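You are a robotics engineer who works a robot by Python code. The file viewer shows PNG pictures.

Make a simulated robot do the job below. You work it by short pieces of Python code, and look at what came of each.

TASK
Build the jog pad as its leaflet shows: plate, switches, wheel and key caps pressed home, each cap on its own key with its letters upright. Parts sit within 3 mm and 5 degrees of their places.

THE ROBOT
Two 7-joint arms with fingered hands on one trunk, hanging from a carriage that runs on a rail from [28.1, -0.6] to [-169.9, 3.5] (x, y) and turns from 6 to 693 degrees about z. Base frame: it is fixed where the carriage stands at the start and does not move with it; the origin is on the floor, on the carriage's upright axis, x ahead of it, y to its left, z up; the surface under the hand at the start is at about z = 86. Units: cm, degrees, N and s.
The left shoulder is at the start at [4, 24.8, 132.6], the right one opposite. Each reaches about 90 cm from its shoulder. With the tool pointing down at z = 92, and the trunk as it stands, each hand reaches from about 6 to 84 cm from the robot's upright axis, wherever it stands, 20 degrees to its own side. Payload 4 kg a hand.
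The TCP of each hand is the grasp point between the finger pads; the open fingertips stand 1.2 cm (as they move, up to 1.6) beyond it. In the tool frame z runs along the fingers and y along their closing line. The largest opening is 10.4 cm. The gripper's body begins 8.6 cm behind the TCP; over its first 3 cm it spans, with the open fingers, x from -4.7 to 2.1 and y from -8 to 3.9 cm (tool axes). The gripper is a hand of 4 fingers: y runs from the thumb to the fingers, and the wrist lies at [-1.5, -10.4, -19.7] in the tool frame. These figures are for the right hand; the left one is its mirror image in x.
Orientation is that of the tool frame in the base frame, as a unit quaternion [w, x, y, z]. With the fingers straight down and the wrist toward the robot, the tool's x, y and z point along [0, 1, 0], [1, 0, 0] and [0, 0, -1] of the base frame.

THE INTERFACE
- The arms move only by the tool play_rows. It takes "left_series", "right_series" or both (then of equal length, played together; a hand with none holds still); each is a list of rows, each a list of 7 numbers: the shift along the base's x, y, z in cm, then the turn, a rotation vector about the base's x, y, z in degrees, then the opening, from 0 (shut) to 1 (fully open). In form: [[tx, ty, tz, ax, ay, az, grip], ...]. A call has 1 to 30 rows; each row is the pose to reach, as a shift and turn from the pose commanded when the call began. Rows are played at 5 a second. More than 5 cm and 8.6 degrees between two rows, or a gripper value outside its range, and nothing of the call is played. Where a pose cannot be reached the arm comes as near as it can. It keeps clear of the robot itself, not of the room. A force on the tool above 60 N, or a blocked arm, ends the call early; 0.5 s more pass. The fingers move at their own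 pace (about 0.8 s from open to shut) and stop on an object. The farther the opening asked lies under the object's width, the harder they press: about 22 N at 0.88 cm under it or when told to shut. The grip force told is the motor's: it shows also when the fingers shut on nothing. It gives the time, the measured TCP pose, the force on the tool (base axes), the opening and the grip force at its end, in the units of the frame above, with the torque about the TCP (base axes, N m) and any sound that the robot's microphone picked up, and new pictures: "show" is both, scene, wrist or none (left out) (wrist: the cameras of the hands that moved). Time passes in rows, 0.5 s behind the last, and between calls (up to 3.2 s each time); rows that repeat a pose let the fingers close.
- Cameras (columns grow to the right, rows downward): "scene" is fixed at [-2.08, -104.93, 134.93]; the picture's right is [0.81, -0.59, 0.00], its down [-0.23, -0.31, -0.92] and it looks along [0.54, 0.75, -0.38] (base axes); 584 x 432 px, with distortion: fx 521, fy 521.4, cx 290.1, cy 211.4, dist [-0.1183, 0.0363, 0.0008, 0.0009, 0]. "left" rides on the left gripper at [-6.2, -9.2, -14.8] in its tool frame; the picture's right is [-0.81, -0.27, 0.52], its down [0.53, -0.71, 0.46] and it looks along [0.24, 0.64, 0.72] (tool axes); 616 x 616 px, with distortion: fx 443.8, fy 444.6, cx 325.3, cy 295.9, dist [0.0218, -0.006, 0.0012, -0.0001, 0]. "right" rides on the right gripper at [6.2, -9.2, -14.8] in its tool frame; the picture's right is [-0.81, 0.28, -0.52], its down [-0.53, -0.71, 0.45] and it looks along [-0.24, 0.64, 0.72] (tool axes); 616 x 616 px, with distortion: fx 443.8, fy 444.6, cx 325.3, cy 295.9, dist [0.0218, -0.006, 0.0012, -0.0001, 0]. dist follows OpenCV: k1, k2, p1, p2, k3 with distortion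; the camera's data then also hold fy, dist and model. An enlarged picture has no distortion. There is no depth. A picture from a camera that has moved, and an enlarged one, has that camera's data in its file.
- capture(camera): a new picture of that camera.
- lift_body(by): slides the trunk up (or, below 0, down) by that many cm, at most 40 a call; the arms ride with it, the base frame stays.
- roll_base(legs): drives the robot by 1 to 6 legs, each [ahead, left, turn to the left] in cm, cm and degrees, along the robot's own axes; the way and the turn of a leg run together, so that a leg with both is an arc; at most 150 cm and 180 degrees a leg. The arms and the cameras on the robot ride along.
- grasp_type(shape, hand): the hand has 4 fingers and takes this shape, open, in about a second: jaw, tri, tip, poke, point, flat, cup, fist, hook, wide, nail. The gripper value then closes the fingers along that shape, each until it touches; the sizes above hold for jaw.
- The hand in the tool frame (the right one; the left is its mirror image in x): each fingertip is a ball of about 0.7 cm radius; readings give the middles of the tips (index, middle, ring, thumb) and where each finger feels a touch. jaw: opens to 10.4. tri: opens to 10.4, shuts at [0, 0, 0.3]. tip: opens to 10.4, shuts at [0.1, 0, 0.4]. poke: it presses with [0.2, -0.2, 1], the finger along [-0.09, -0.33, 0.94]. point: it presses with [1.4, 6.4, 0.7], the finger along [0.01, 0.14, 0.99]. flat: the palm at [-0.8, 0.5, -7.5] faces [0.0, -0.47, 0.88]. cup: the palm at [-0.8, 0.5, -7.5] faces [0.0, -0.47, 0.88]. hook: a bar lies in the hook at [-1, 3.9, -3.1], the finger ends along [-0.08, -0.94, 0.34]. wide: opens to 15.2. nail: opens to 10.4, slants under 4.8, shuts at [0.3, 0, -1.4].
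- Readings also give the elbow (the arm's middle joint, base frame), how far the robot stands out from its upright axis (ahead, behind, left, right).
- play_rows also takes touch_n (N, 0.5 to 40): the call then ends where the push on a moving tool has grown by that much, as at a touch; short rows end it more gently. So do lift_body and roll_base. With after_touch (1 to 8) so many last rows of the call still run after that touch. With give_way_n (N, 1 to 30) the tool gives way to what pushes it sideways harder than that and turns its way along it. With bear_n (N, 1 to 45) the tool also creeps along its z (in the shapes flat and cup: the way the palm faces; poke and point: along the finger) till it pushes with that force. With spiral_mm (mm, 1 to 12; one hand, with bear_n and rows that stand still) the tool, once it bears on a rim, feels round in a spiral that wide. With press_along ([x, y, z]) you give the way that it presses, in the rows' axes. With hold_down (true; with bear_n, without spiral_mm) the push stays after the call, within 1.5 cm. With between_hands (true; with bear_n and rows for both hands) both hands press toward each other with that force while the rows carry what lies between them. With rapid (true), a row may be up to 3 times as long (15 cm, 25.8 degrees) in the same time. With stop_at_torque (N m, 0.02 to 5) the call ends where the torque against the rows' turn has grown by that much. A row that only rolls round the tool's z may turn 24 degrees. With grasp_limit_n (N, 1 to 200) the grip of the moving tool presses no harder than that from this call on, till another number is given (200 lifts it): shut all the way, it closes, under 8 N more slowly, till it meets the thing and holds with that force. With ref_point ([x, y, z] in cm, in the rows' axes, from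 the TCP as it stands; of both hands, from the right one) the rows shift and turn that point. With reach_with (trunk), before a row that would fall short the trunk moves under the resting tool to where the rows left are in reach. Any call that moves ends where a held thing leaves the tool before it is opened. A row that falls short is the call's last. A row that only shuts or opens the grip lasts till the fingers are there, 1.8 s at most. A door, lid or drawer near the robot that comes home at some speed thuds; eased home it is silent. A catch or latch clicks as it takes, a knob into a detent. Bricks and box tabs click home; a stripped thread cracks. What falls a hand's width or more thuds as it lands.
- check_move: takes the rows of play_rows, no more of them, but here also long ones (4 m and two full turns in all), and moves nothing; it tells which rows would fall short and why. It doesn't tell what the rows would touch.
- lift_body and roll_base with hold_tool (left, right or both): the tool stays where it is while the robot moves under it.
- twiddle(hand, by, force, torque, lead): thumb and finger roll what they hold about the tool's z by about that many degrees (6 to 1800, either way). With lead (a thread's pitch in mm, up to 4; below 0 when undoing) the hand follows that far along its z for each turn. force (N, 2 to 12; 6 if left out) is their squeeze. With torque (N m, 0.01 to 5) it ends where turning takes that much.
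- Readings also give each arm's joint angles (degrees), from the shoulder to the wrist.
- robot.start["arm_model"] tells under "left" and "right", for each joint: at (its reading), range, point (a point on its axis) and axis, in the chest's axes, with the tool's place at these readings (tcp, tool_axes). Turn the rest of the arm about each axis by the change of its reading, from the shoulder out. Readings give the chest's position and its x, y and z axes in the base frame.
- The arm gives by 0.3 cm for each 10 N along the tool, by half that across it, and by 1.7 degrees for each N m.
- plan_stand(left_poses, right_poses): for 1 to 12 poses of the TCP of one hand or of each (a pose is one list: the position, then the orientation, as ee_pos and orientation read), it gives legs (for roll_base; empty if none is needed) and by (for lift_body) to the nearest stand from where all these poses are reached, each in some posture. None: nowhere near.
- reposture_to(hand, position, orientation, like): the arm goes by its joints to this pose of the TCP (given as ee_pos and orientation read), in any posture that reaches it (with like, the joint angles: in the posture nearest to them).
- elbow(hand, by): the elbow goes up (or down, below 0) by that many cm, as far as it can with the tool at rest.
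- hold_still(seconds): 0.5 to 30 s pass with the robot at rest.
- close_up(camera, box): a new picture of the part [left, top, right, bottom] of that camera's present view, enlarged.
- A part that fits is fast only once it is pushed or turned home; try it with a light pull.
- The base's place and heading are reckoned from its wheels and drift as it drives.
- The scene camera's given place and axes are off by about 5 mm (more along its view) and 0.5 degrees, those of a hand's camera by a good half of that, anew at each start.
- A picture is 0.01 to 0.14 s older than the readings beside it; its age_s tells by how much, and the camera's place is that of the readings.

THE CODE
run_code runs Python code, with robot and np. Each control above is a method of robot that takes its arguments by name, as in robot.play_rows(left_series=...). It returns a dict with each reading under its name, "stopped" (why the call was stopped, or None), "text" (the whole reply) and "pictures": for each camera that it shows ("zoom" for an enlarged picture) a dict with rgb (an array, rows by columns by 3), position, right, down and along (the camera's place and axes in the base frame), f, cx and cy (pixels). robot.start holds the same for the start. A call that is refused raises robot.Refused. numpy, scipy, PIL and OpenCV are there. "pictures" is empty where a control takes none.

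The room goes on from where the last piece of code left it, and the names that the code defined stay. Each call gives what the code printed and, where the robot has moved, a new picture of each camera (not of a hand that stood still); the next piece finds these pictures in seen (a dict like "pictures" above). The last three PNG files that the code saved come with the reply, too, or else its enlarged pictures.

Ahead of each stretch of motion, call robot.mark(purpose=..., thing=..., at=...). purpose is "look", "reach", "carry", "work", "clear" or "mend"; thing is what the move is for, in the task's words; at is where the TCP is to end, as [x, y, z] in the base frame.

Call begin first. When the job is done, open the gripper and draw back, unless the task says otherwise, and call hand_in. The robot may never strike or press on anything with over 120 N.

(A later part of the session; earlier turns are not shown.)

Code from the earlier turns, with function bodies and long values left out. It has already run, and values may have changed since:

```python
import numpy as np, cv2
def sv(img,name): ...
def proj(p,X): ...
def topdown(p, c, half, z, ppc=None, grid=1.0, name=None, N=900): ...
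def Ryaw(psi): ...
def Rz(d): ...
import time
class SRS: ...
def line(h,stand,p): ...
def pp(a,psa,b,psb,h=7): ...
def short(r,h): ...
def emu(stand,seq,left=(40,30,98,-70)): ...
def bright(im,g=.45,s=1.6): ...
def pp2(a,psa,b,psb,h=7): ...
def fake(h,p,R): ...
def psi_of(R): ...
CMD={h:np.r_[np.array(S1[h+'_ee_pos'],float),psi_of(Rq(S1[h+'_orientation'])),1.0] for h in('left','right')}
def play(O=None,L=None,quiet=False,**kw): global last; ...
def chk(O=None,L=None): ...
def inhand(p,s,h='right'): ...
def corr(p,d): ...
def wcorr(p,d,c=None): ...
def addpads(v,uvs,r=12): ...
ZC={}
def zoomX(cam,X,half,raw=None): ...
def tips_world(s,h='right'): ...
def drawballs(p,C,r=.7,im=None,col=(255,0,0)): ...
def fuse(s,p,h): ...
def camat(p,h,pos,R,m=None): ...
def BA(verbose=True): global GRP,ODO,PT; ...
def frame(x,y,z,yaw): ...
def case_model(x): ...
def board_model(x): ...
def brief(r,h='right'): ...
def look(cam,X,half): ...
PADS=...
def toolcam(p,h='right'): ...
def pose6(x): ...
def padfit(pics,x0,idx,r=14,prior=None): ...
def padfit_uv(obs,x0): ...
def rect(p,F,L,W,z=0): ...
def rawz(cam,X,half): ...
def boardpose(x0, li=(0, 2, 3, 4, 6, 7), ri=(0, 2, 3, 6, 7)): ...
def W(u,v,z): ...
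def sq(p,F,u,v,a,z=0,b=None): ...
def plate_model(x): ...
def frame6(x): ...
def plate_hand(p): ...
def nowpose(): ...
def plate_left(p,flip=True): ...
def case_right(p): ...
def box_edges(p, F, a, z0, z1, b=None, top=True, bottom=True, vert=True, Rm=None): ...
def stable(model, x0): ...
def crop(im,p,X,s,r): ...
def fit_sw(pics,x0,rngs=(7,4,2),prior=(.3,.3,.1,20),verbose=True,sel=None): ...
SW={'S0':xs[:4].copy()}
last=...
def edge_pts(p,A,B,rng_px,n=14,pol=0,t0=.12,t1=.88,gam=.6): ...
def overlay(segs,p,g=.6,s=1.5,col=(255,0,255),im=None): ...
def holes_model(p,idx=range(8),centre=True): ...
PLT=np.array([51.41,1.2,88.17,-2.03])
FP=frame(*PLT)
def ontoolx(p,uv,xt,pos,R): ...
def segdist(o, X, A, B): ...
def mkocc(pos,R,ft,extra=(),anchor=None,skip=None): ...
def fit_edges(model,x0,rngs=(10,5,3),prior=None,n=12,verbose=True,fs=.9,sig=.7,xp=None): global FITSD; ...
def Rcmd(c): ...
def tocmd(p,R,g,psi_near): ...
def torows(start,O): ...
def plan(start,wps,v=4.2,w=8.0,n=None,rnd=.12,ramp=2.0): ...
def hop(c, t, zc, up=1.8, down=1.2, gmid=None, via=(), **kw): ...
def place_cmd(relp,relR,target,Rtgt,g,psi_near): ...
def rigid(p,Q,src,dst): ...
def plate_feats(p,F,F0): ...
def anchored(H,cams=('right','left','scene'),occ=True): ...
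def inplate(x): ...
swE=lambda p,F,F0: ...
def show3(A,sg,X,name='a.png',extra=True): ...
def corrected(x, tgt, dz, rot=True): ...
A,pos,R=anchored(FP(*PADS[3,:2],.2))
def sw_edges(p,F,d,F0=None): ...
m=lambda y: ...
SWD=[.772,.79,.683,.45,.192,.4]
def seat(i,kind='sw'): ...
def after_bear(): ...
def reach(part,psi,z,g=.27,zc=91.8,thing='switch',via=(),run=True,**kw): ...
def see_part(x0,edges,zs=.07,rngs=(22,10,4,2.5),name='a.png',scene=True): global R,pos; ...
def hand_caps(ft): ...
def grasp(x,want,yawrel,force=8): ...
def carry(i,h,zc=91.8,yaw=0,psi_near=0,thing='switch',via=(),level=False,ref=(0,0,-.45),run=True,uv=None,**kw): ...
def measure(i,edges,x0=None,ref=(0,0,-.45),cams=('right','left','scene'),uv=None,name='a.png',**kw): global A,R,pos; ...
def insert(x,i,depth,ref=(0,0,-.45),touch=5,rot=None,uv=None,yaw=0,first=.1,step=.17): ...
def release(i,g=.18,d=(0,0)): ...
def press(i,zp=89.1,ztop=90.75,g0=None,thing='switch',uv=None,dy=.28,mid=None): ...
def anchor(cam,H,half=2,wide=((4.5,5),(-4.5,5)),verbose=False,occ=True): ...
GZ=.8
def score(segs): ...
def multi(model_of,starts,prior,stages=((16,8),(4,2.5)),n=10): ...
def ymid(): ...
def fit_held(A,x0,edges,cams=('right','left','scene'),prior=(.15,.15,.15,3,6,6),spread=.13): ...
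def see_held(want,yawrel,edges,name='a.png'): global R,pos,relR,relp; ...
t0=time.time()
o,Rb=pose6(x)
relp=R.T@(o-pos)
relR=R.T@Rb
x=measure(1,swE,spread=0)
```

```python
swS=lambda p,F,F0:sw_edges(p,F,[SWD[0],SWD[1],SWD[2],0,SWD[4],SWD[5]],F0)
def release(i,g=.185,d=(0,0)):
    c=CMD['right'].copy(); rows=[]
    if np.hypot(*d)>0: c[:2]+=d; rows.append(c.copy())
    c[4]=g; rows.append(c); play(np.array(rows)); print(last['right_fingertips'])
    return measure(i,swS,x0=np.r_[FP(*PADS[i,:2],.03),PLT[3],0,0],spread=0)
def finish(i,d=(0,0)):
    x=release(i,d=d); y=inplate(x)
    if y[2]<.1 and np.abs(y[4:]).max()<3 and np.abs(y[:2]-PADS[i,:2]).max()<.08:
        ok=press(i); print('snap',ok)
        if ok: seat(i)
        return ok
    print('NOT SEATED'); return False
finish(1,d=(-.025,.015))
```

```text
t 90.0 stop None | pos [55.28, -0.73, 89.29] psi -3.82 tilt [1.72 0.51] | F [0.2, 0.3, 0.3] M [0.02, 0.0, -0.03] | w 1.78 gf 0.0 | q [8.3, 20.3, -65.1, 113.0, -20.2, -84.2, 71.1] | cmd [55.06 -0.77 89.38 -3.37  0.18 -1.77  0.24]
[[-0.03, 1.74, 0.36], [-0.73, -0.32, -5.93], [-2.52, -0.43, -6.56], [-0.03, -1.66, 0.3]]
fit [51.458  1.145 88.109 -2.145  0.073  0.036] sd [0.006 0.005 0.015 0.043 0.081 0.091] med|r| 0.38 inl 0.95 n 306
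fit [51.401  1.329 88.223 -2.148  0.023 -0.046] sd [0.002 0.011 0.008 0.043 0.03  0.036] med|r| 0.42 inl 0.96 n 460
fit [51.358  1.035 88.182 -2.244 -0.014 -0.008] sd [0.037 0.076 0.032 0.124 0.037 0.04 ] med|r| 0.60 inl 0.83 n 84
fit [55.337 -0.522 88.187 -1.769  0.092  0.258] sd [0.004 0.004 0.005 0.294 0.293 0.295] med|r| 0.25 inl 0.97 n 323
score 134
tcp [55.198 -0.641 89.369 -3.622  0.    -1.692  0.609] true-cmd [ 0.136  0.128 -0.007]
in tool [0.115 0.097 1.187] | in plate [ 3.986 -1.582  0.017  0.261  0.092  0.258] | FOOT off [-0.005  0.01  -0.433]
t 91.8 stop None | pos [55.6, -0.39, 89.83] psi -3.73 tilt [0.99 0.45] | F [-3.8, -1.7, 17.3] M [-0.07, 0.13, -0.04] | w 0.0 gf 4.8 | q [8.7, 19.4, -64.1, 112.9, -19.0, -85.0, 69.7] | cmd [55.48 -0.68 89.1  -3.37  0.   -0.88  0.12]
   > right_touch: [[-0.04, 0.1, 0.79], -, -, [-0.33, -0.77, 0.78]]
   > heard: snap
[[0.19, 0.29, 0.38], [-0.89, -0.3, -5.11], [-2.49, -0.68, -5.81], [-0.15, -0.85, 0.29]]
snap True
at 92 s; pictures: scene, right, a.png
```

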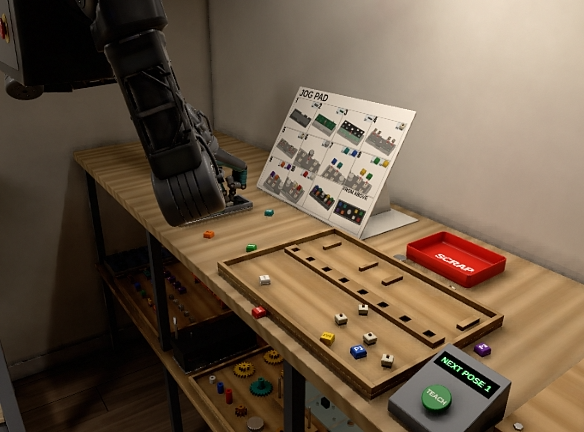

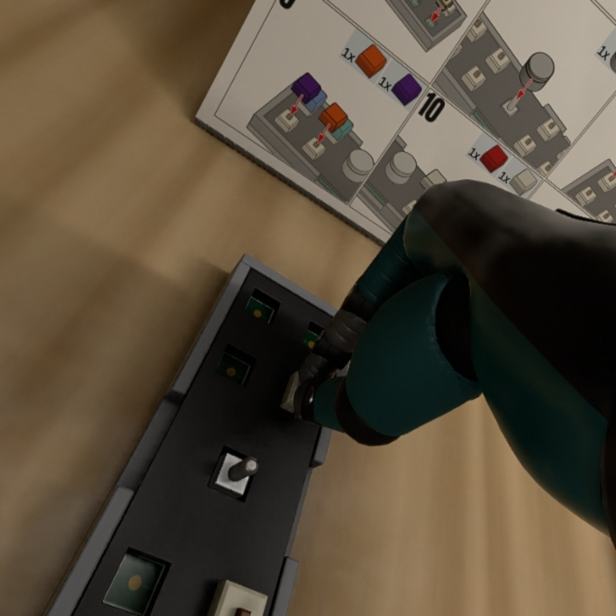

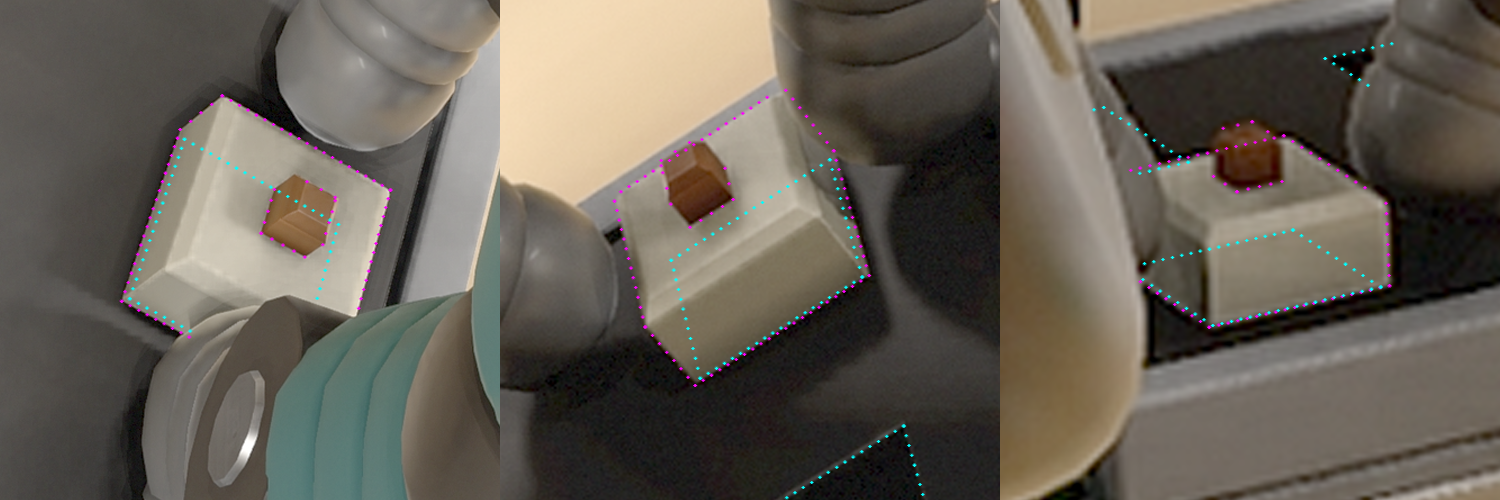

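```python
SW['S4'],_=fit_sw([ZC['S4_r7']],SW['S4'],rngs=(20,10,4,2),prior=(.2,.2,.05,4)); SW['S3'],_=fit_sw([ZC['S3_r7']],SW['S3'],rngs=(20,10,4,2),prior=(.2,.2,.05,4))
ZC['tray_s']=look('scene',[48,-60,87.5],9)
ims=[topdown(ZC['S4_r7'],(50.8,-53.5),2.5,87.8,N=500),topdown(ZC['sw_r2'],(50.8,-53.5),2.5,87.8,N=500),topdown(ZC['tray_s'],(50.8,-53.5),2.5,87.8,N=500)]
sv(bright(np.hstack(ims),.7,1),'a.png')
ims=[topdown(ZC['S6_r0'],(44.3,-65.5),2.5,88.15,N=500),topdown(ZC['tray_s'],(43,-64.5),5,88.15,N=500),topdown(ZC['P3_r5'],(58,-69.5),2.5,88.15,N=500)]
sv(bright(np.hstack(ims),.7,1),'b.png')
```

```text
fit [ 50.164 -53.534  87.532 -40.287] sd [0.019 0.002 0.018 0.266] med|r| 0.43 inl 0.92 n 112
fit [ 45.466 -53.43   87.546 -14.131] sd [0.019 0.002 0.025 0.231] med|r| 0.35 inl 0.99 n 80
at 92 s; pictures: a.png, b.png
```

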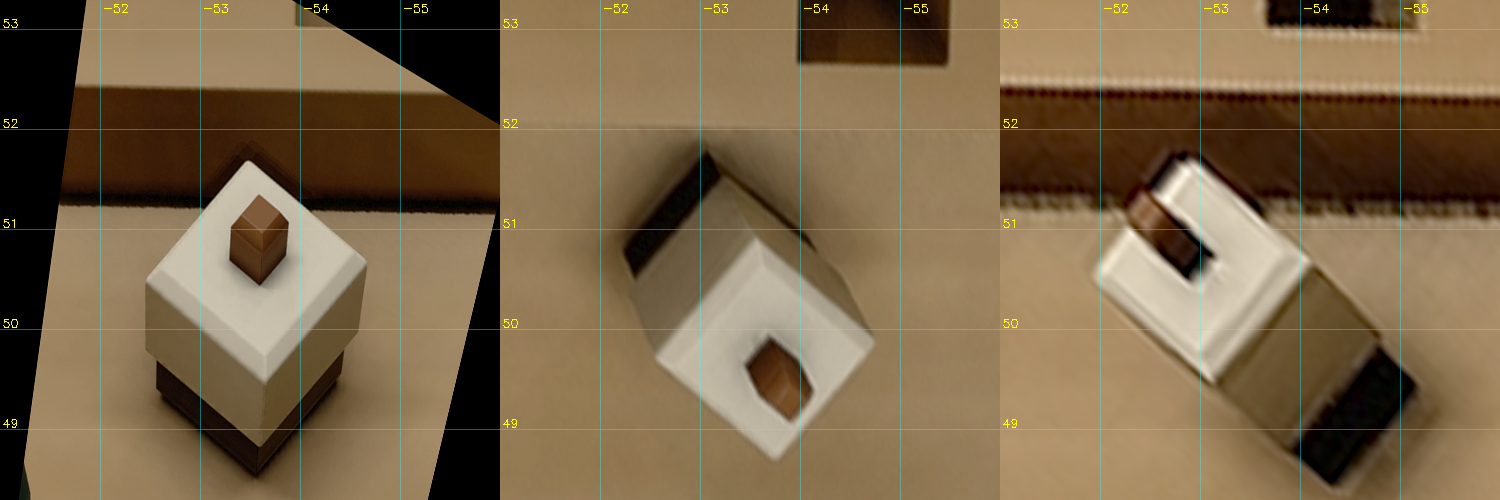

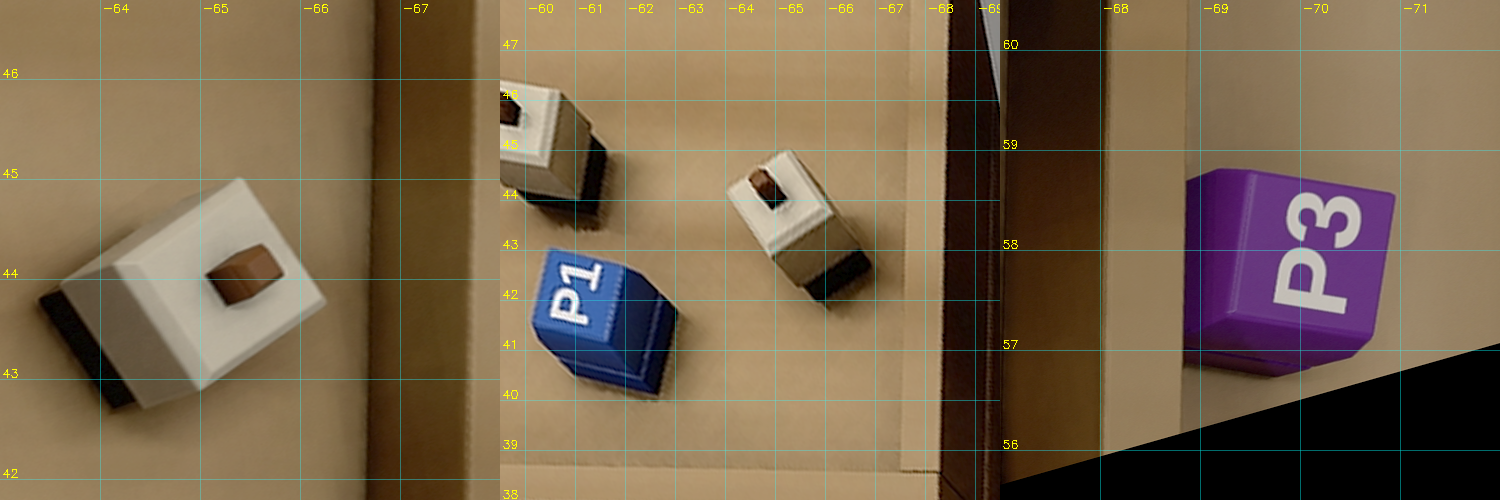

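```python
s=SW['S4'].copy(); ps=s[3]+90; tgt=s[:3]-Ryaw(ps)@[0,.32,0]-[.1,0,0]
if reach(tgt,ps,87.52+GZ+.04,g=.25): x=see_part(s,swE)
```

```text
t 95.6 stop None | pos [49.99, -53.5, 88.29] psi 49.29 tilt [-0.25 -0.03] | F [0.0, 0.1, -0.5] M [-0.01, -0.01, 0.03] | w 2.81 gf 0.0 | q [-7.8, 94.7, -50.9, 91.1, -6.8, 30.2, 57.9] | cmd [ 49.96 -53.73  88.36  49.71   0.25   0.     0.  ]
[[0.01, 1.93, 0.34], [-0.9, -0.28, -4.79], [-2.52, -0.73, -5.5], [0.07, -2.05, 0.31]]
fit [ 50.183 -53.444  87.531 -40.478] sd [0.015 0.005 0.022 0.252] med|r| 0.19 inl 0.92 n 143
in tool [-0.04   0.227  0.804] yaw rel -89.8536090899153 tcp [ 50.009 -53.589  88.336] cmd [ 49.96  -53.735  88.36   49.713]
at 96 s; pictures: scene, right, a.png
```

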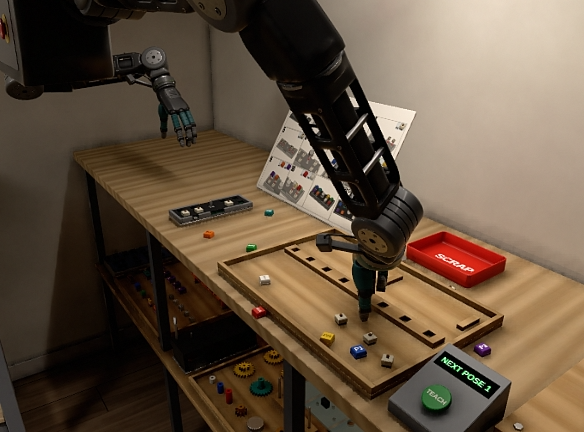

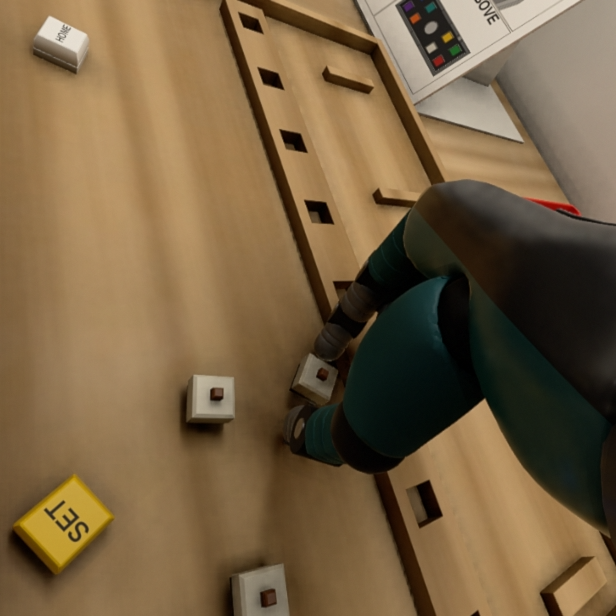

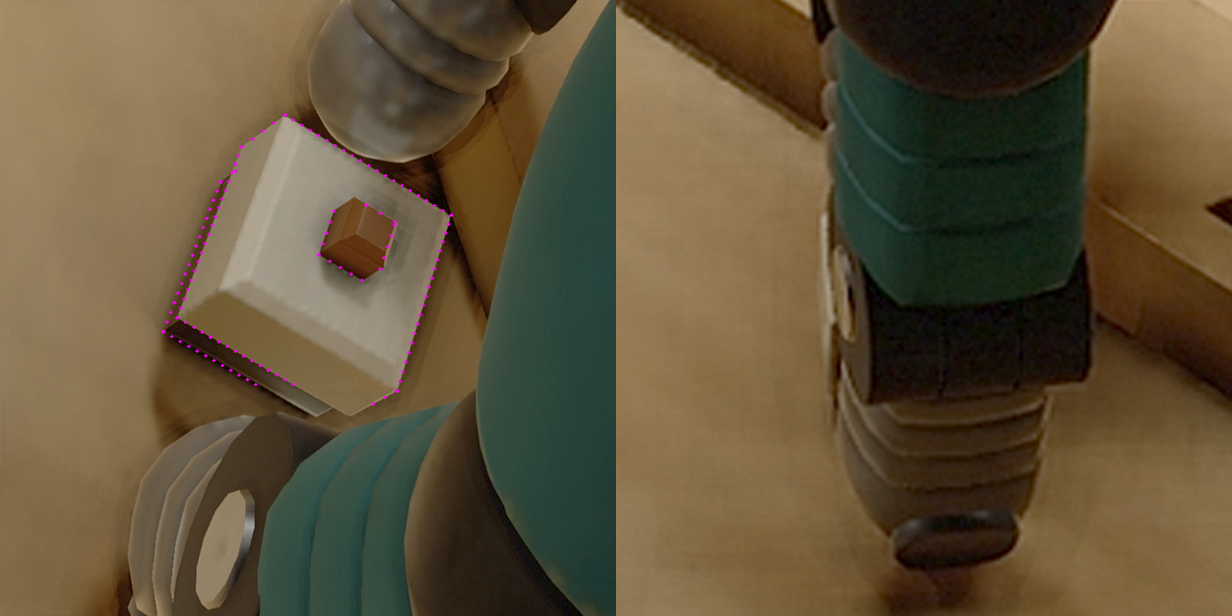

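```python
ZC['SET_r8']=look('right',[41,-55.5,87.5],2); ZC['S3_r8']=look('right',SW['S3'][:3],1.8); ZC['S5_r8']=look('right',SW['S5'][:3],1.8)
OFF=np.array([.09,.15,.0])
grasp(x,[.03,.1,.8],0)
x=see_held([.03,0,.8],0,swE,name='b.png')
if relp[2]<.87 and abs(x[4])<6 and carry(0,.72): x=measure(0,swE)
```

```text
correction [ 0.136  0.05  -0.004  0.146]
t 97.1 stop None | pos [50.25, -53.53, 88.37] psi 49.29 tilt [-0.33 -0.24] | F [0.2, 0.6, 0.1] M [0.02, 0.01, -0.02] | w 1.52 gf 7.8 | q [-7.8, 94.6, -50.7, 91.1, -7.3, 30.1, 58.4] | cmd [ 50.1  -53.68  88.36  49.86   0.     0.     0.  ]
   > right_touch: [[0.12, 0.74, 0.31], -, -, [0.07, -0.71, 0.31]]
[[0.14, 1.33, 0.28], [-0.85, -0.3, -4.83], [-2.55, -0.76, -5.63], [0.16, -1.31, 0.22]]
fit [ 50.12  -53.516  87.609  49.789   1.467   0.963] sd [0.028 0.011 0.041 0.316 0.317 0.242] med|r| 0.31 inl 0.96 n 101
score 58
held in tool [0.138 0.035 0.762] yaw rel 0.4087119336369085 tilt [1.467 0.963]
t 101.0 stop None | pos [58.77, -0.84, 89.68] psi -2.43 tilt [ 0.88 -0.59] | F [-0.1, -1.2, -0.7] M [0.0, 0.01, 0.01] | w 1.39 gf 7.7 | q [2.2, 13.0, -52.8, 109.8, -22.2, -79.9, 57.1] | cmd [58.58 -0.93 89.65 -2.42  0.   -1.17 -0.83]
   > right_touch: [[0.13, 0.8, 0.27], -, -, [0.1, -0.68, 0.24]]
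[[0.09, 1.28, 0.43], [-0.8, -0.12, -5.87], [-2.47, -0.51, -6.65], [0.03, -1.33, 0.26]]
fit [51.449  1.136 88.267 -2.089  0.022 -0.009] sd [0.006 0.008 0.018 0.059 0.088 0.092] med|r| 0.31 inl 0.98 n 375
fit [51.398  1.312 88.218 -2.114 -0.    -0.075] sd [0.002 0.011 0.008 0.047 0.033 0.036] med|r| 0.48 inl 0.95 n 525
fit [51.375  1.047 88.177 -2.1   -0.016 -0.019] sd [0.037 0.071 0.031 0.107 0.035 0.039] med|r| 0.20 inl 0.96 n 216
fit [58.775 -0.756 88.831 -1.366 -0.232 -0.388] sd [0.004 0.003 0.005 0.295 0.254 0.219] med|r| 0.44 inl 0.92 n 365
score 133
tcp [58.691 -0.831 89.66  -2.265  0.    -0.922 -0.504] true-cmd [0.109 0.094 0.007]
in tool [0.086 0.067 0.829] | in plate [ 7.429 -1.694  0.661  0.664 -0.232 -0.388] | FOOT off [ 0.051 -0.107  0.211]
at 101 s; pictures: scene, right, b.png, a.png
```

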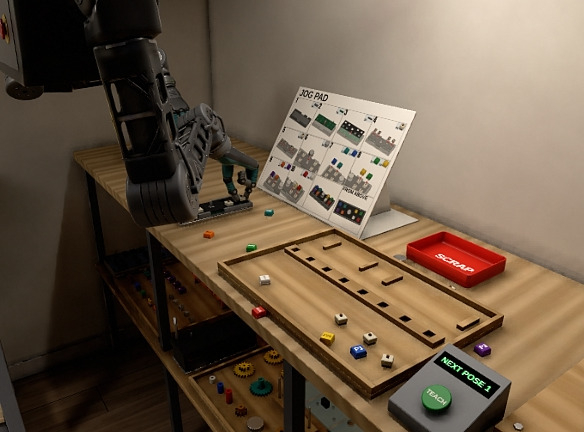

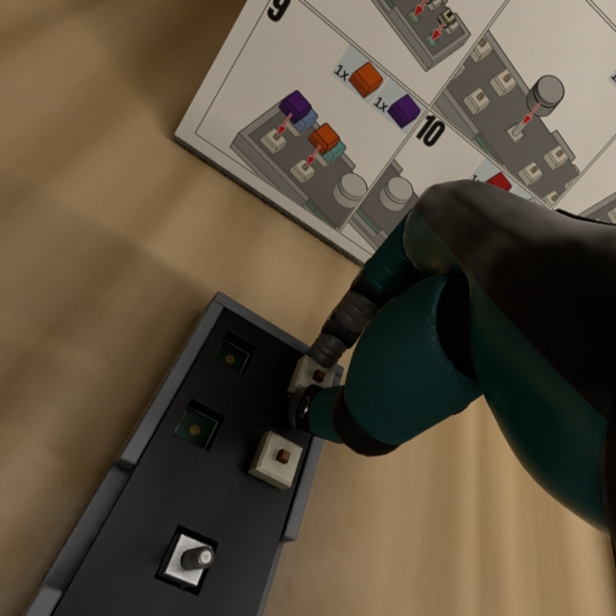

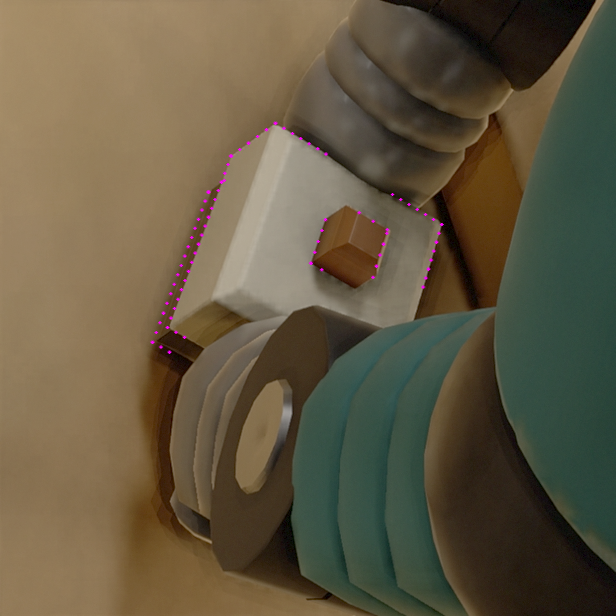

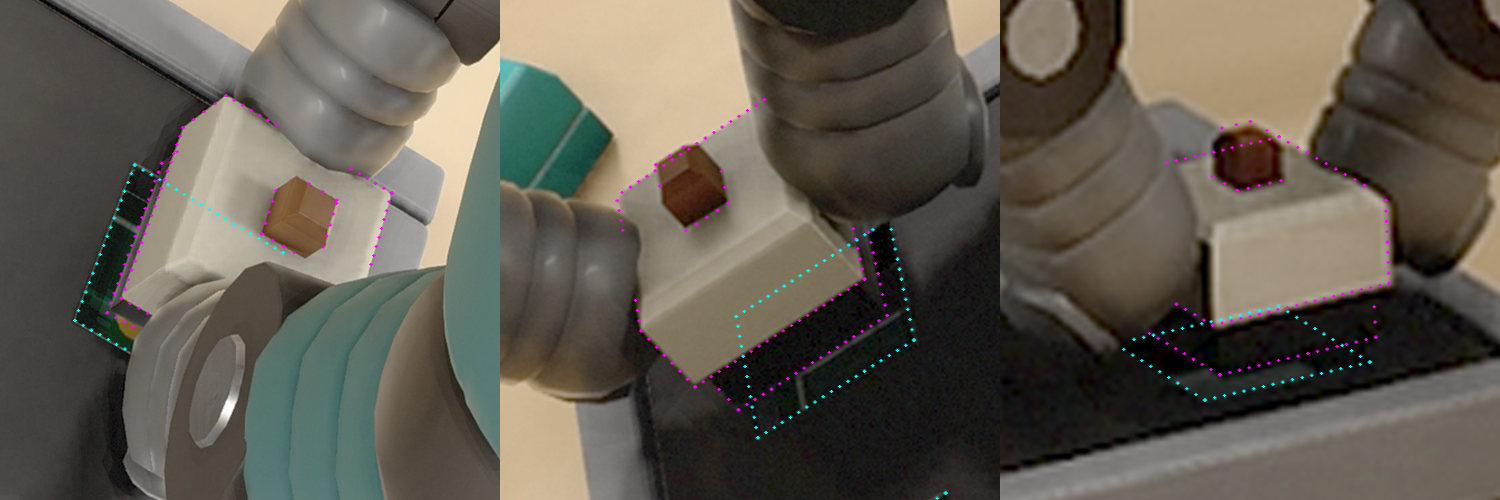

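```python
def footoff(x,i,ref=(0,0,-.45)):
    o,Rb=pose6(x); return Rz(-PLT[3])@(o+Rb@np.array(ref)-PLT[:3])-[*PADS[i,:2],0]
def put(x,i):
    global relp,relR
    o,Rb=pose6(x); relp=R.T@(o-pos); relR=R.T@Rb
    insert(x,i,.22,first=.03,step=.15,touch=4)
    x=measure(i,swE,spread=0,name='b.png'); f=footoff(x,i); y=inplate(x)
    if f[2]<.0 and np.abs(f[:2]).max()<.06 and np.abs(y[4:]).max()<4: return finish(i,d=tuple(-.6*f[:2]) if np.abs(f[:2]).max()>.03 else (0,0))
    print('CHECK BY EYE'); return x
res=put(x,0)
```

```text
shift [-0.043  0.101 -0.    -0.671  0.     0.239  0.384]
t 102.0 stop None | pos [58.61, -0.76, 89.31] psi -3.40 tilt [ 0.8  -0.51] | F [-0.7, 0.1, 0.9] M [-0.02, 0.07, 0.02] | w 1.37 gf 7.9 | q [2.0, 12.4, -52.8, 108.9, -23.1, -79.9, 58.1] | cmd [58.54 -0.82 89.22 -3.09  0.   -0.93 -0.45]
   > right_touch: [[0.13, 0.83, 0.35], -, -, [0.16, -0.83, 0.47]]
[[0.09, 1.28, 0.43], [-0.8, -0.12, -5.87], [-2.47, -0.51, -6.65], [-0.03, -1.32, 0.26]]
fit [51.413  1.155 88.224 -1.944  0.021  0.023] sd [0.005 0.007 0.016 0.059 0.087 0.092] med|r| 0.33 inl 0.95 n 372
fit [51.397  1.312 88.214 -2.091 -0.003 -0.072] sd [0.002 0.011 0.008 0.046 0.033 0.036] med|r| 0.50 inl 0.95 n 525
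fit [51.365  1.034 88.185 -2.205 -0.018 -0.016] sd [0.036 0.07  0.031 0.106 0.035 0.039] med|r| 0.19 inl 0.94 n 246
fit [58.719 -0.664 88.466 -1.819 -1.083 -1.719] sd [0.005 0.004 0.005 0.34  0.281 0.231] med|r| 0.40 inl 0.87 n 349
score 112
tcp [58.634 -0.729 89.259 -3.481  0.    -0.864 -0.486] true-cmd [0.094 0.095 0.037]
in tool [0.077 0.069 0.794] | in plate [ 7.371 -1.603  0.296  0.211 -1.083 -1.719] | FOOT off [-0.001 -0.027 -0.153]
t 102.9 stop None | pos [58.62, -0.8, 89.3] psi -3.40 tilt [ 0.8  -0.51] | F [-0.5, -0.7, 1.8] M [0.02, 0.0, -0.02] | w 1.8 gf 0.1 | q [1.9, 12.5, -52.8, 108.9, -23.1, -79.9, 58.1] | cmd [58.54 -0.82 89.22 -3.09  0.18 -0.93 -0.45]
   > right_touch: [[0.33, 1.38, 0.89], -, -, [0.3, -1.65, 1.01]]
[[0.09, 1.55, 0.38], [-0.8, -0.12, -5.87], [-2.47, -0.51, -6.65], [-0.01, -1.51, 0.26]]
fit [51.421  1.152 88.22  -1.929  0.022 -0.002] sd [0.005 0.007 0.017 0.061 0.088 0.093] med|r| 0.32 inl 0.96 n 356
fit [51.387  1.308 88.21  -2.12   0.009 -0.072] sd [0.002 0.011 0.008 0.047 0.033 0.036] med|r| 0.49 inl 0.96 n 524
fit [51.358  1.026 88.188 -2.241 -0.02  -0.014] sd [0.036 0.07  0.031 0.106 0.035 0.039] med|r| 0.19 inl 0.96 n 245
fit [58.712 -0.68  88.457 -3.056  0.455  0.653] sd [0.005 0.004 0.005 0.318 0.299 0.304] med|r| 0.32 inl 0.97 n 291
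score 121
tcp [58.631 -0.764 89.25  -3.501  0.    -0.85  -0.461] true-cmd [0.091 0.061 0.028]
in tool [0.095 0.064 0.794] | in plate [ 7.364 -1.62   0.287 -1.026  0.455  0.653] | FOOT off [-0.02  -0.025 -0.163]
NOT SEATED
at 103 s; pictures: scene, right, b.png, a.png
```

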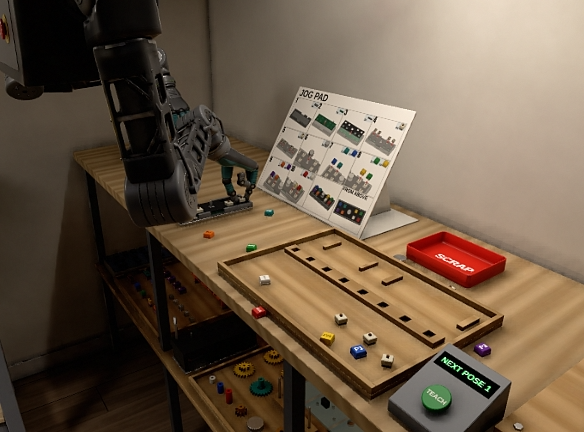

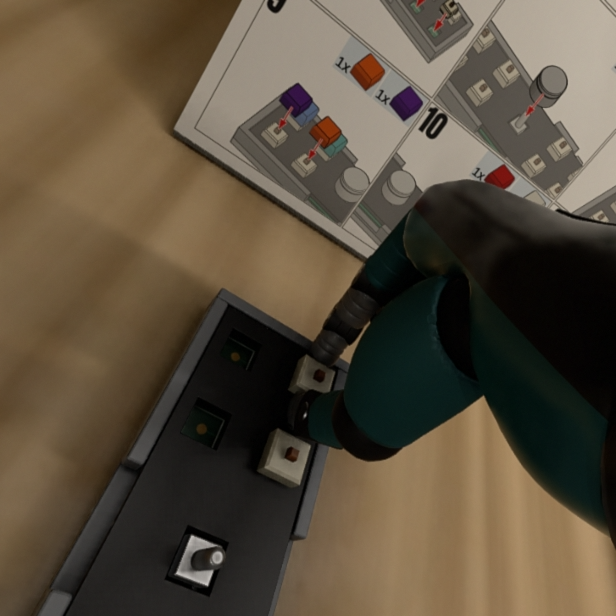

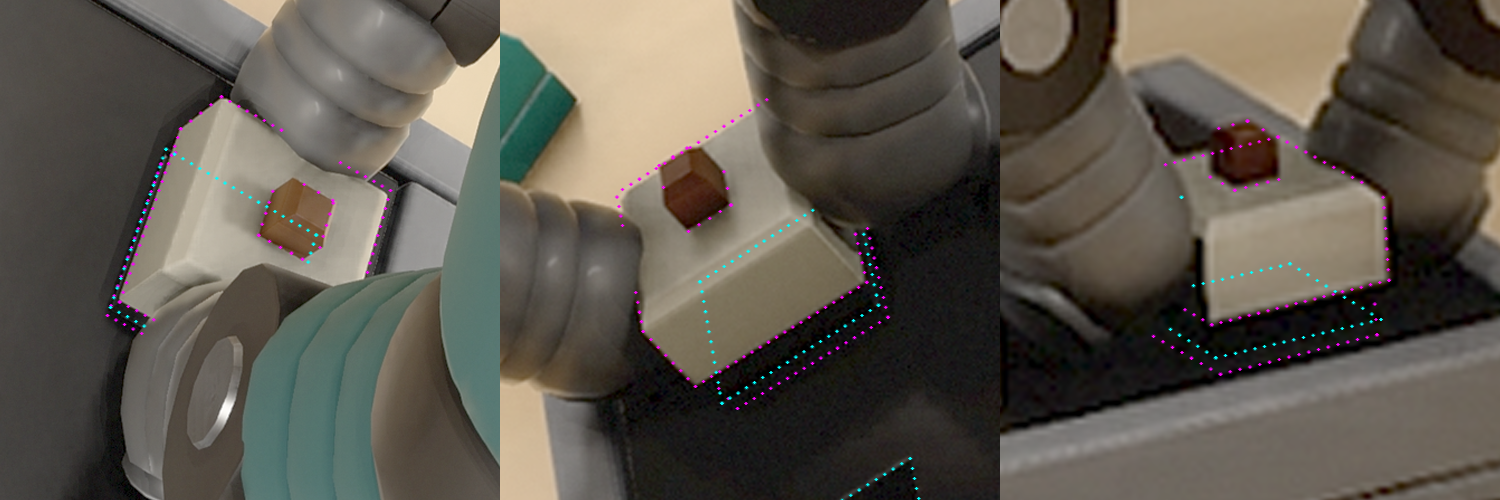

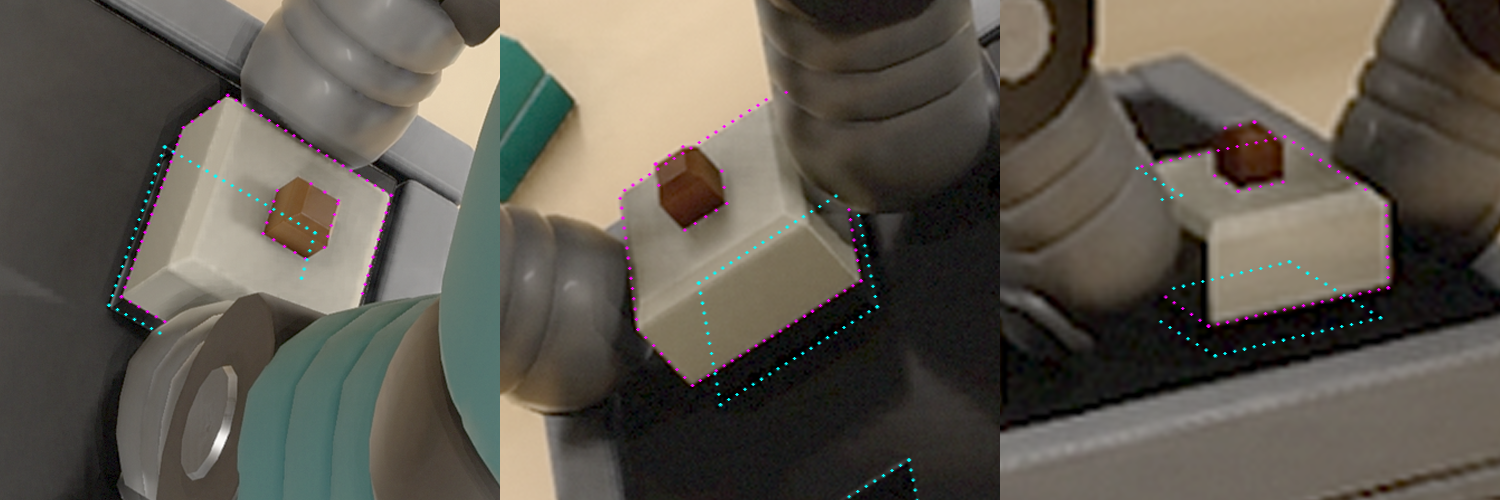

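```python
def release(i,g=.2,d=(0,0)):
    c=CMD['right'].copy(); c[:2]+=d; c[4]=g
    if last['right_contact_force'][2]>.9: c[2]+=.07
    play(np.array([c,c]) if np.abs(c[:3]-CMD['right'][:3]).max()>0 else np.array([c])); print(last['right_fingertips'])
    return measure(i,swS,x0=np.r_[FP(*PADS[i,:2],.03),PLT[3],0,0],spread=0)
def finish(i,d=(0,0),g=.2):
    x=release(i,g=g,d=d); y=inplate(x)
    if y[2]<.1 and np.abs(y[4:]).max()<3 and np.abs(y[:2]-PADS[i,:2]).max()<.08:
        ok=press(i); print('snap',ok)
        if ok: seat(i)
        return ok
    print('NOT SEATED'); return False
finish(0,g=.22)
```

```text
t 103.8 stop None | pos [58.62, -0.66, 89.3] psi -3.40 tilt [ 0.8  -0.51] | F [-0.5, 0.0, 1.3] M [-0.01, -0.03, 0.03] | w 2.52 gf 0.1 | q [2.0, 12.3, -52.8, 108.8, -23.1, -79.9, 58.0] | cmd [58.54 -0.82 89.29 -3.09  0.22 -0.93 -0.45]
   > right_touch: [[0.44, 2.05, 1.17], -, -, [0.28, -2.63, 0.6]]
[[0.07, 1.94, 0.37], [-0.8, -0.12, -5.87], [-2.47, -0.51, -6.65], [-0.04, -1.78, 0.28]]
fit [51.376  1.122 88.239 -1.906  0.009 -0.001] sd [0.005 0.007 0.016 0.059 0.087 0.094] med|r| 0.32 inl 0.95 n 354
fit [51.368  1.324 88.207 -2.107  0.001 -0.069] sd [0.002 0.011 0.008 0.046 0.033 0.036] med|r| 0.48 inl 0.96 n 528
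fit [51.364  1.039 88.183 -2.192 -0.016 -0.015] sd [0.036 0.07  0.031 0.107 0.035 0.039] med|r| 0.21 inl 0.95 n 238
fit [58.716 -0.666 88.17  -2.379  0.287 -0.165] sd [0.005 0.004 0.005 0.316 0.296 0.301] med|r| 0.35 inl 0.95 n 310
score 130
tcp [58.724 -0.719 89.273 -3.483  0.    -0.889 -0.495] true-cmd [ 0.184  0.105 -0.02 ]
in tool [ 0.062 -0.028  1.102] | in plate [ 7.367 -1.606 -0.    -0.349  0.287 -0.165] | FOOT off [-0.015 -0.018 -0.45 ]
t 105.7 stop None | pos [59.2, -0.38, 89.78] psi -3.24 tilt [0.74 0.22] | F [-4.6, 0.0, 17.1] M [-0.01, 0.02, -0.02] | w 0.0 gf 5.6 | q [2.8, 12.3, -52.7, 109.1, -21.9, -80.1, 57.9] | cmd [58.82 -0.77 89.11 -3.09  0.   -0.47 -0.23]
   > right_touch: [[0.15, 0.16, 0.95], -, -, [-0.22, -0.64, 0.78]]
   > heard: snap
[[0.22, 0.21, 0.23], [-0.72, -0.34, -5.28], [-2.48, -0.59, -6.0], [-0.13, -0.91, 0.44]]
snap True
at 106 s; pictures: scene, right, a.png
```

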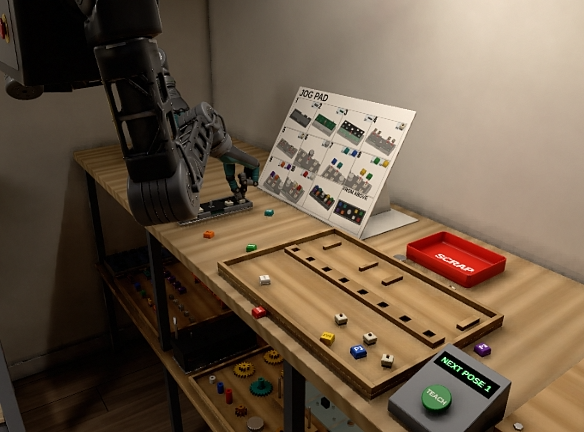

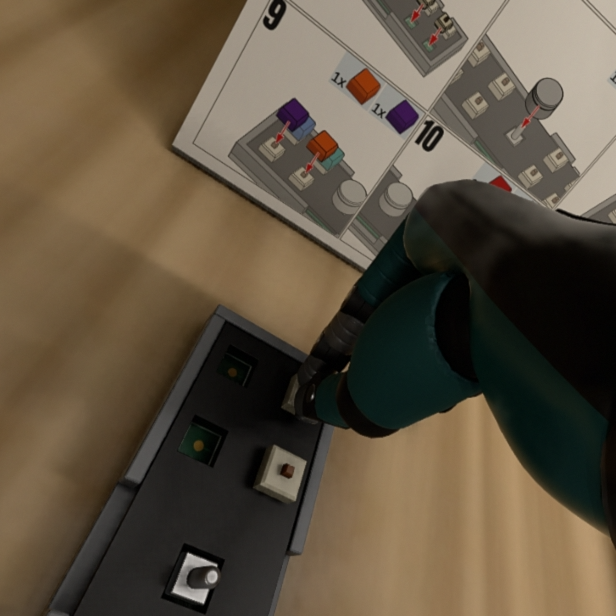

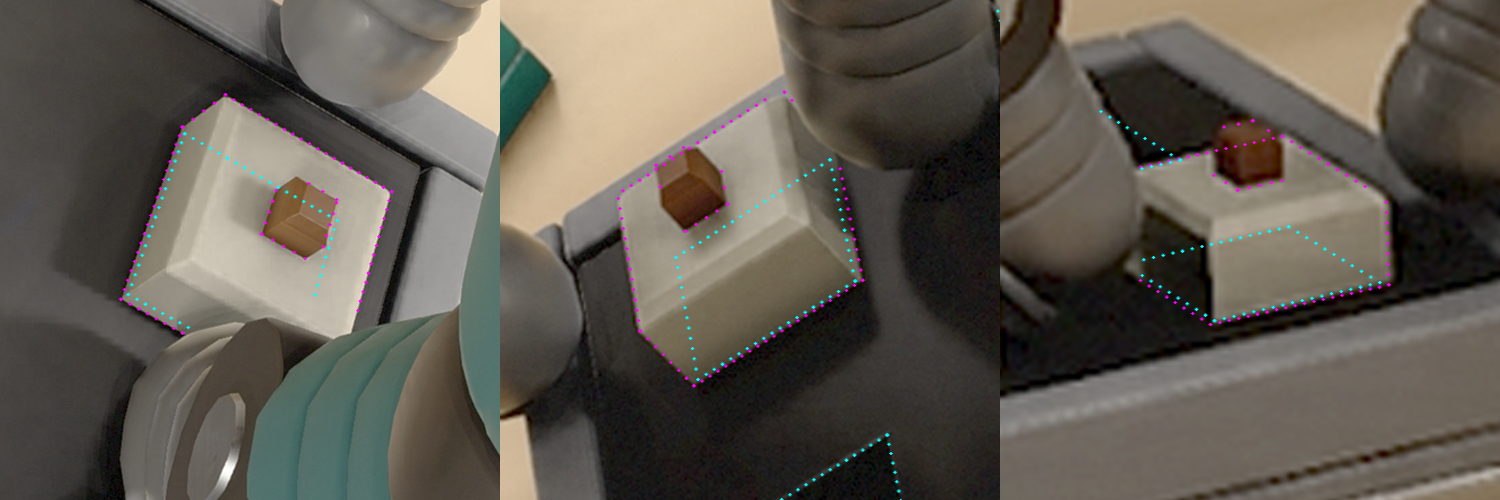

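```python
SW['S3'],_=fit_sw([ZC['S3_r8']],SW['S3'],rngs=(20,10,4,2),prior=(.2,.2,.05,4))
s=SW['S3'].copy()
if reach(s[:3]-[.08,.05,0],s[3],87.52+GZ+.04): x=see_part(s,swE)
```

```text
fit [ 45.509 -53.329  87.497 -14.384] sd [0.008 0.005 0.02  0.229] med|r| 0.45 inl 0.97 n 96
t 109.8 stop None | pos [45.64, -53.32, 88.29] psi -14.54 tilt [-0.09 -0.07] | F [0.1, -0.4, -0.6] M [0.04, 0.01, 0.01] | w 2.94 gf 0.1 | q [-59.9, 36.9, 30.2, 114.7, 40.2, -31.6, 13.0] | cmd [ 45.51 -53.45  88.36 -14.38   0.27   0.     0.  ]
[[0.08, 2.15, 0.34], [-0.83, -0.39, -4.67], [-2.52, -0.71, -5.51], [0.07, -2.23, 0.28]]
fit [ 45.508 -53.329  87.541 -14.337] sd [0.013 0.014 0.026 0.283] med|r| 0.39 inl 0.98 n 132
in tool [-0.021 -0.136  0.799] yaw rel 0.13007656052550942 tcp [ 45.647 -53.343  88.339] cmd [ 45.513 -53.452  88.36  -14.384]
at 110 s; pictures: scene, right, a.png
```

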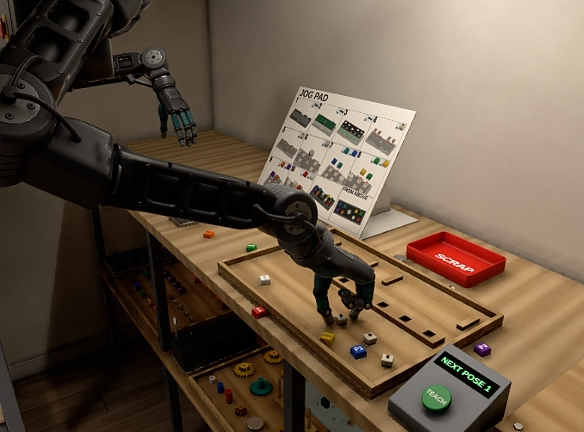

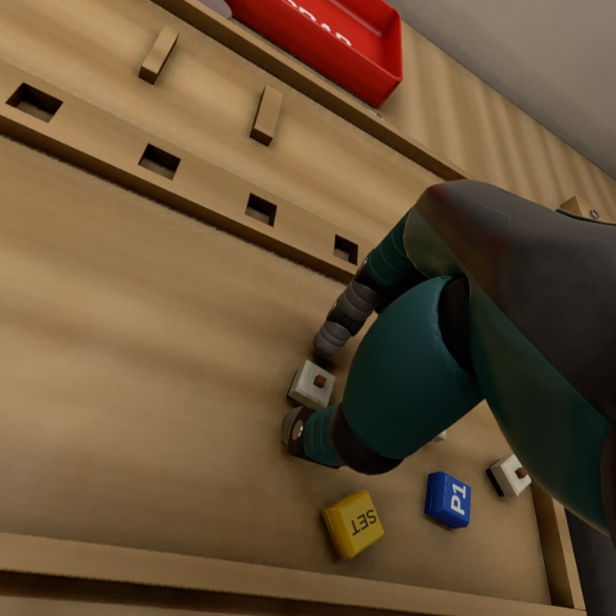

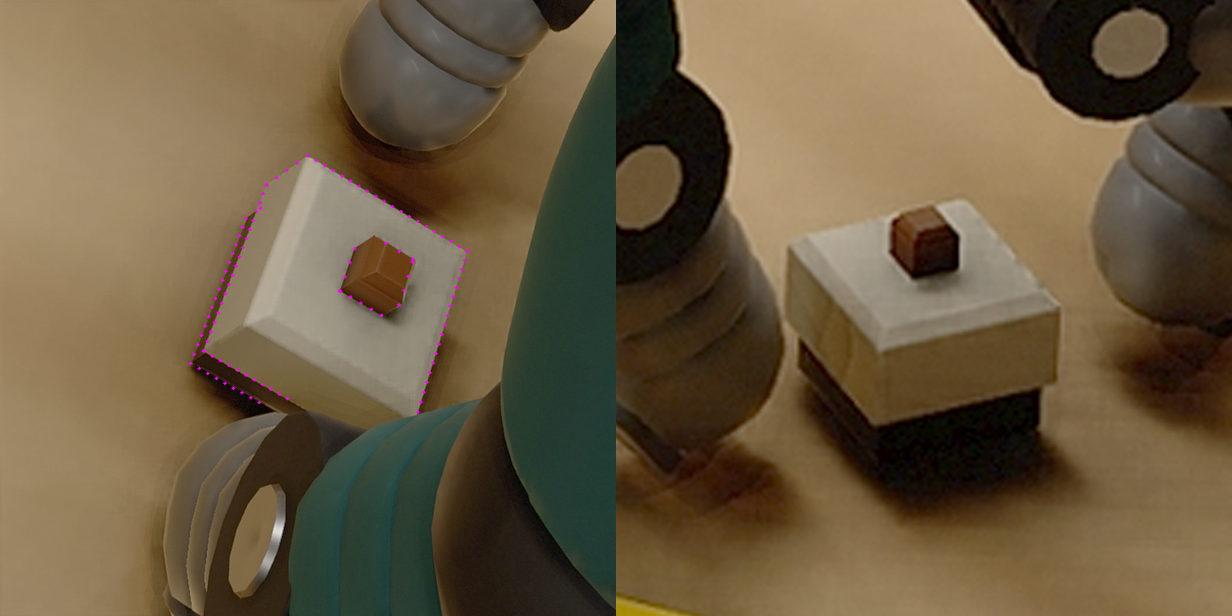

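```python
ZC['SET_r9']=look('right',[41,-55.5,87.5],2); ZC['P1_r9']=look('right',[42,-60.7,87.5],2); ZC['S6_r9']=look('right',SW['S6'][:3],1.8)
grasp(x,[.06,-.03,.8],0)
x=see_held([.06,0,.8],0,swE,name='b.png')
if relp[2]<.87 and abs(x[4])<6 and carry(7,.75,via=[(47.5,-25,91.8,-8,0,0,0)]): x=measure(7,swE)
```

```text
correction [-0.122 -0.052  0.002  0.13 ]
t 111.7 stop None | pos [45.52, -53.46, 88.36] psi -14.54 tilt [-0.02 -0.16] | F [0.2, 0.5, 0.9] M [0.02, 0.06, 0.02] | w 1.29 gf 7.6 | q [-59.3, 35.6, 30.6, 114.8, 40.9, -32.4, 11.0] | cmd [ 45.39 -53.5   88.36 -14.25   0.     0.     0.  ]
   > right_touch: [[0.08, 0.65, 0.38], -, -, [-0.02, -0.85, 0.36]]
[[0.13, 1.17, 0.39], [-0.76, -0.37, -5.31], [-2.51, -0.71, -6.05], [0.0, -1.37, 0.33]]
fit [ 45.436 -53.415  87.645 -13.199   1.333  -0.046] sd [0.022 0.02  0.04  0.315 0.334 0.256] med|r| 0.32 inl 0.96 n 109
score 64
held in tool [ 0.029 -0.064  0.731] yaw rel 1.228174643878134 tilt [ 1.333 -0.046]
t 115.7 stop None | pos [44.17, 3.19, 89.59] psi -3.57 tilt [1.07 0.37] | F [-0.3, 0.0, -0.1] M [0.01, 0.02, 0.03] | w 1.29 gf 7.8 | q [-23.4, 6.8, -56.7, 116.7, -47.7, -76.5, 58.5] | cmd [44.05  2.87 89.65 -3.26  0.   -1.31 -0.02]
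   > right_touch: [[0.13, 0.68, 0.37], -, -, [0.11, -0.86, 0.29]]
[[0.13, 1.17, 0.39], [-0.82, -0.31, -5.83], [-2.48, -0.41, -6.6], [0.15, -1.45, 0.25]]
fit [51.437  1.239 88.076 -2.144  0.033 -0.011] sd [0.031 0.013 0.031 0.042 0.085 0.094] med|r| 0.26 inl 0.99 n 129
fit [51.422  1.282 88.22  -2.198  0.019 -0.074] sd [0.002 0.01  0.007 0.043 0.03  0.037] med|r| 0.37 inl 0.97 n 478
fit [51.321  0.953 88.219 -2.207 -0.038 -0.041] sd [0.032 0.062 0.027 0.081 0.03  0.039] med|r| 0.20 inl 0.97 n 427
fit [44.133  3.205 88.899 -3.875  0.314  0.531] sd [0.004 0.003 0.004 0.258 0.246 0.215] med|r| 0.43 inl 0.91 n 353
score 129
tcp [44.143  3.136 89.723 -3.423  0.    -0.995  0.453] true-cmd [0.097 0.267 0.07 ]
in tool [ 0.062 -0.028  0.824] | in plate [-7.344  1.746  0.729 -1.845  0.314  0.531] | FOOT off [0.034 0.161 0.279]
at 116 s; pictures: scene, right, b.png, a.png
```

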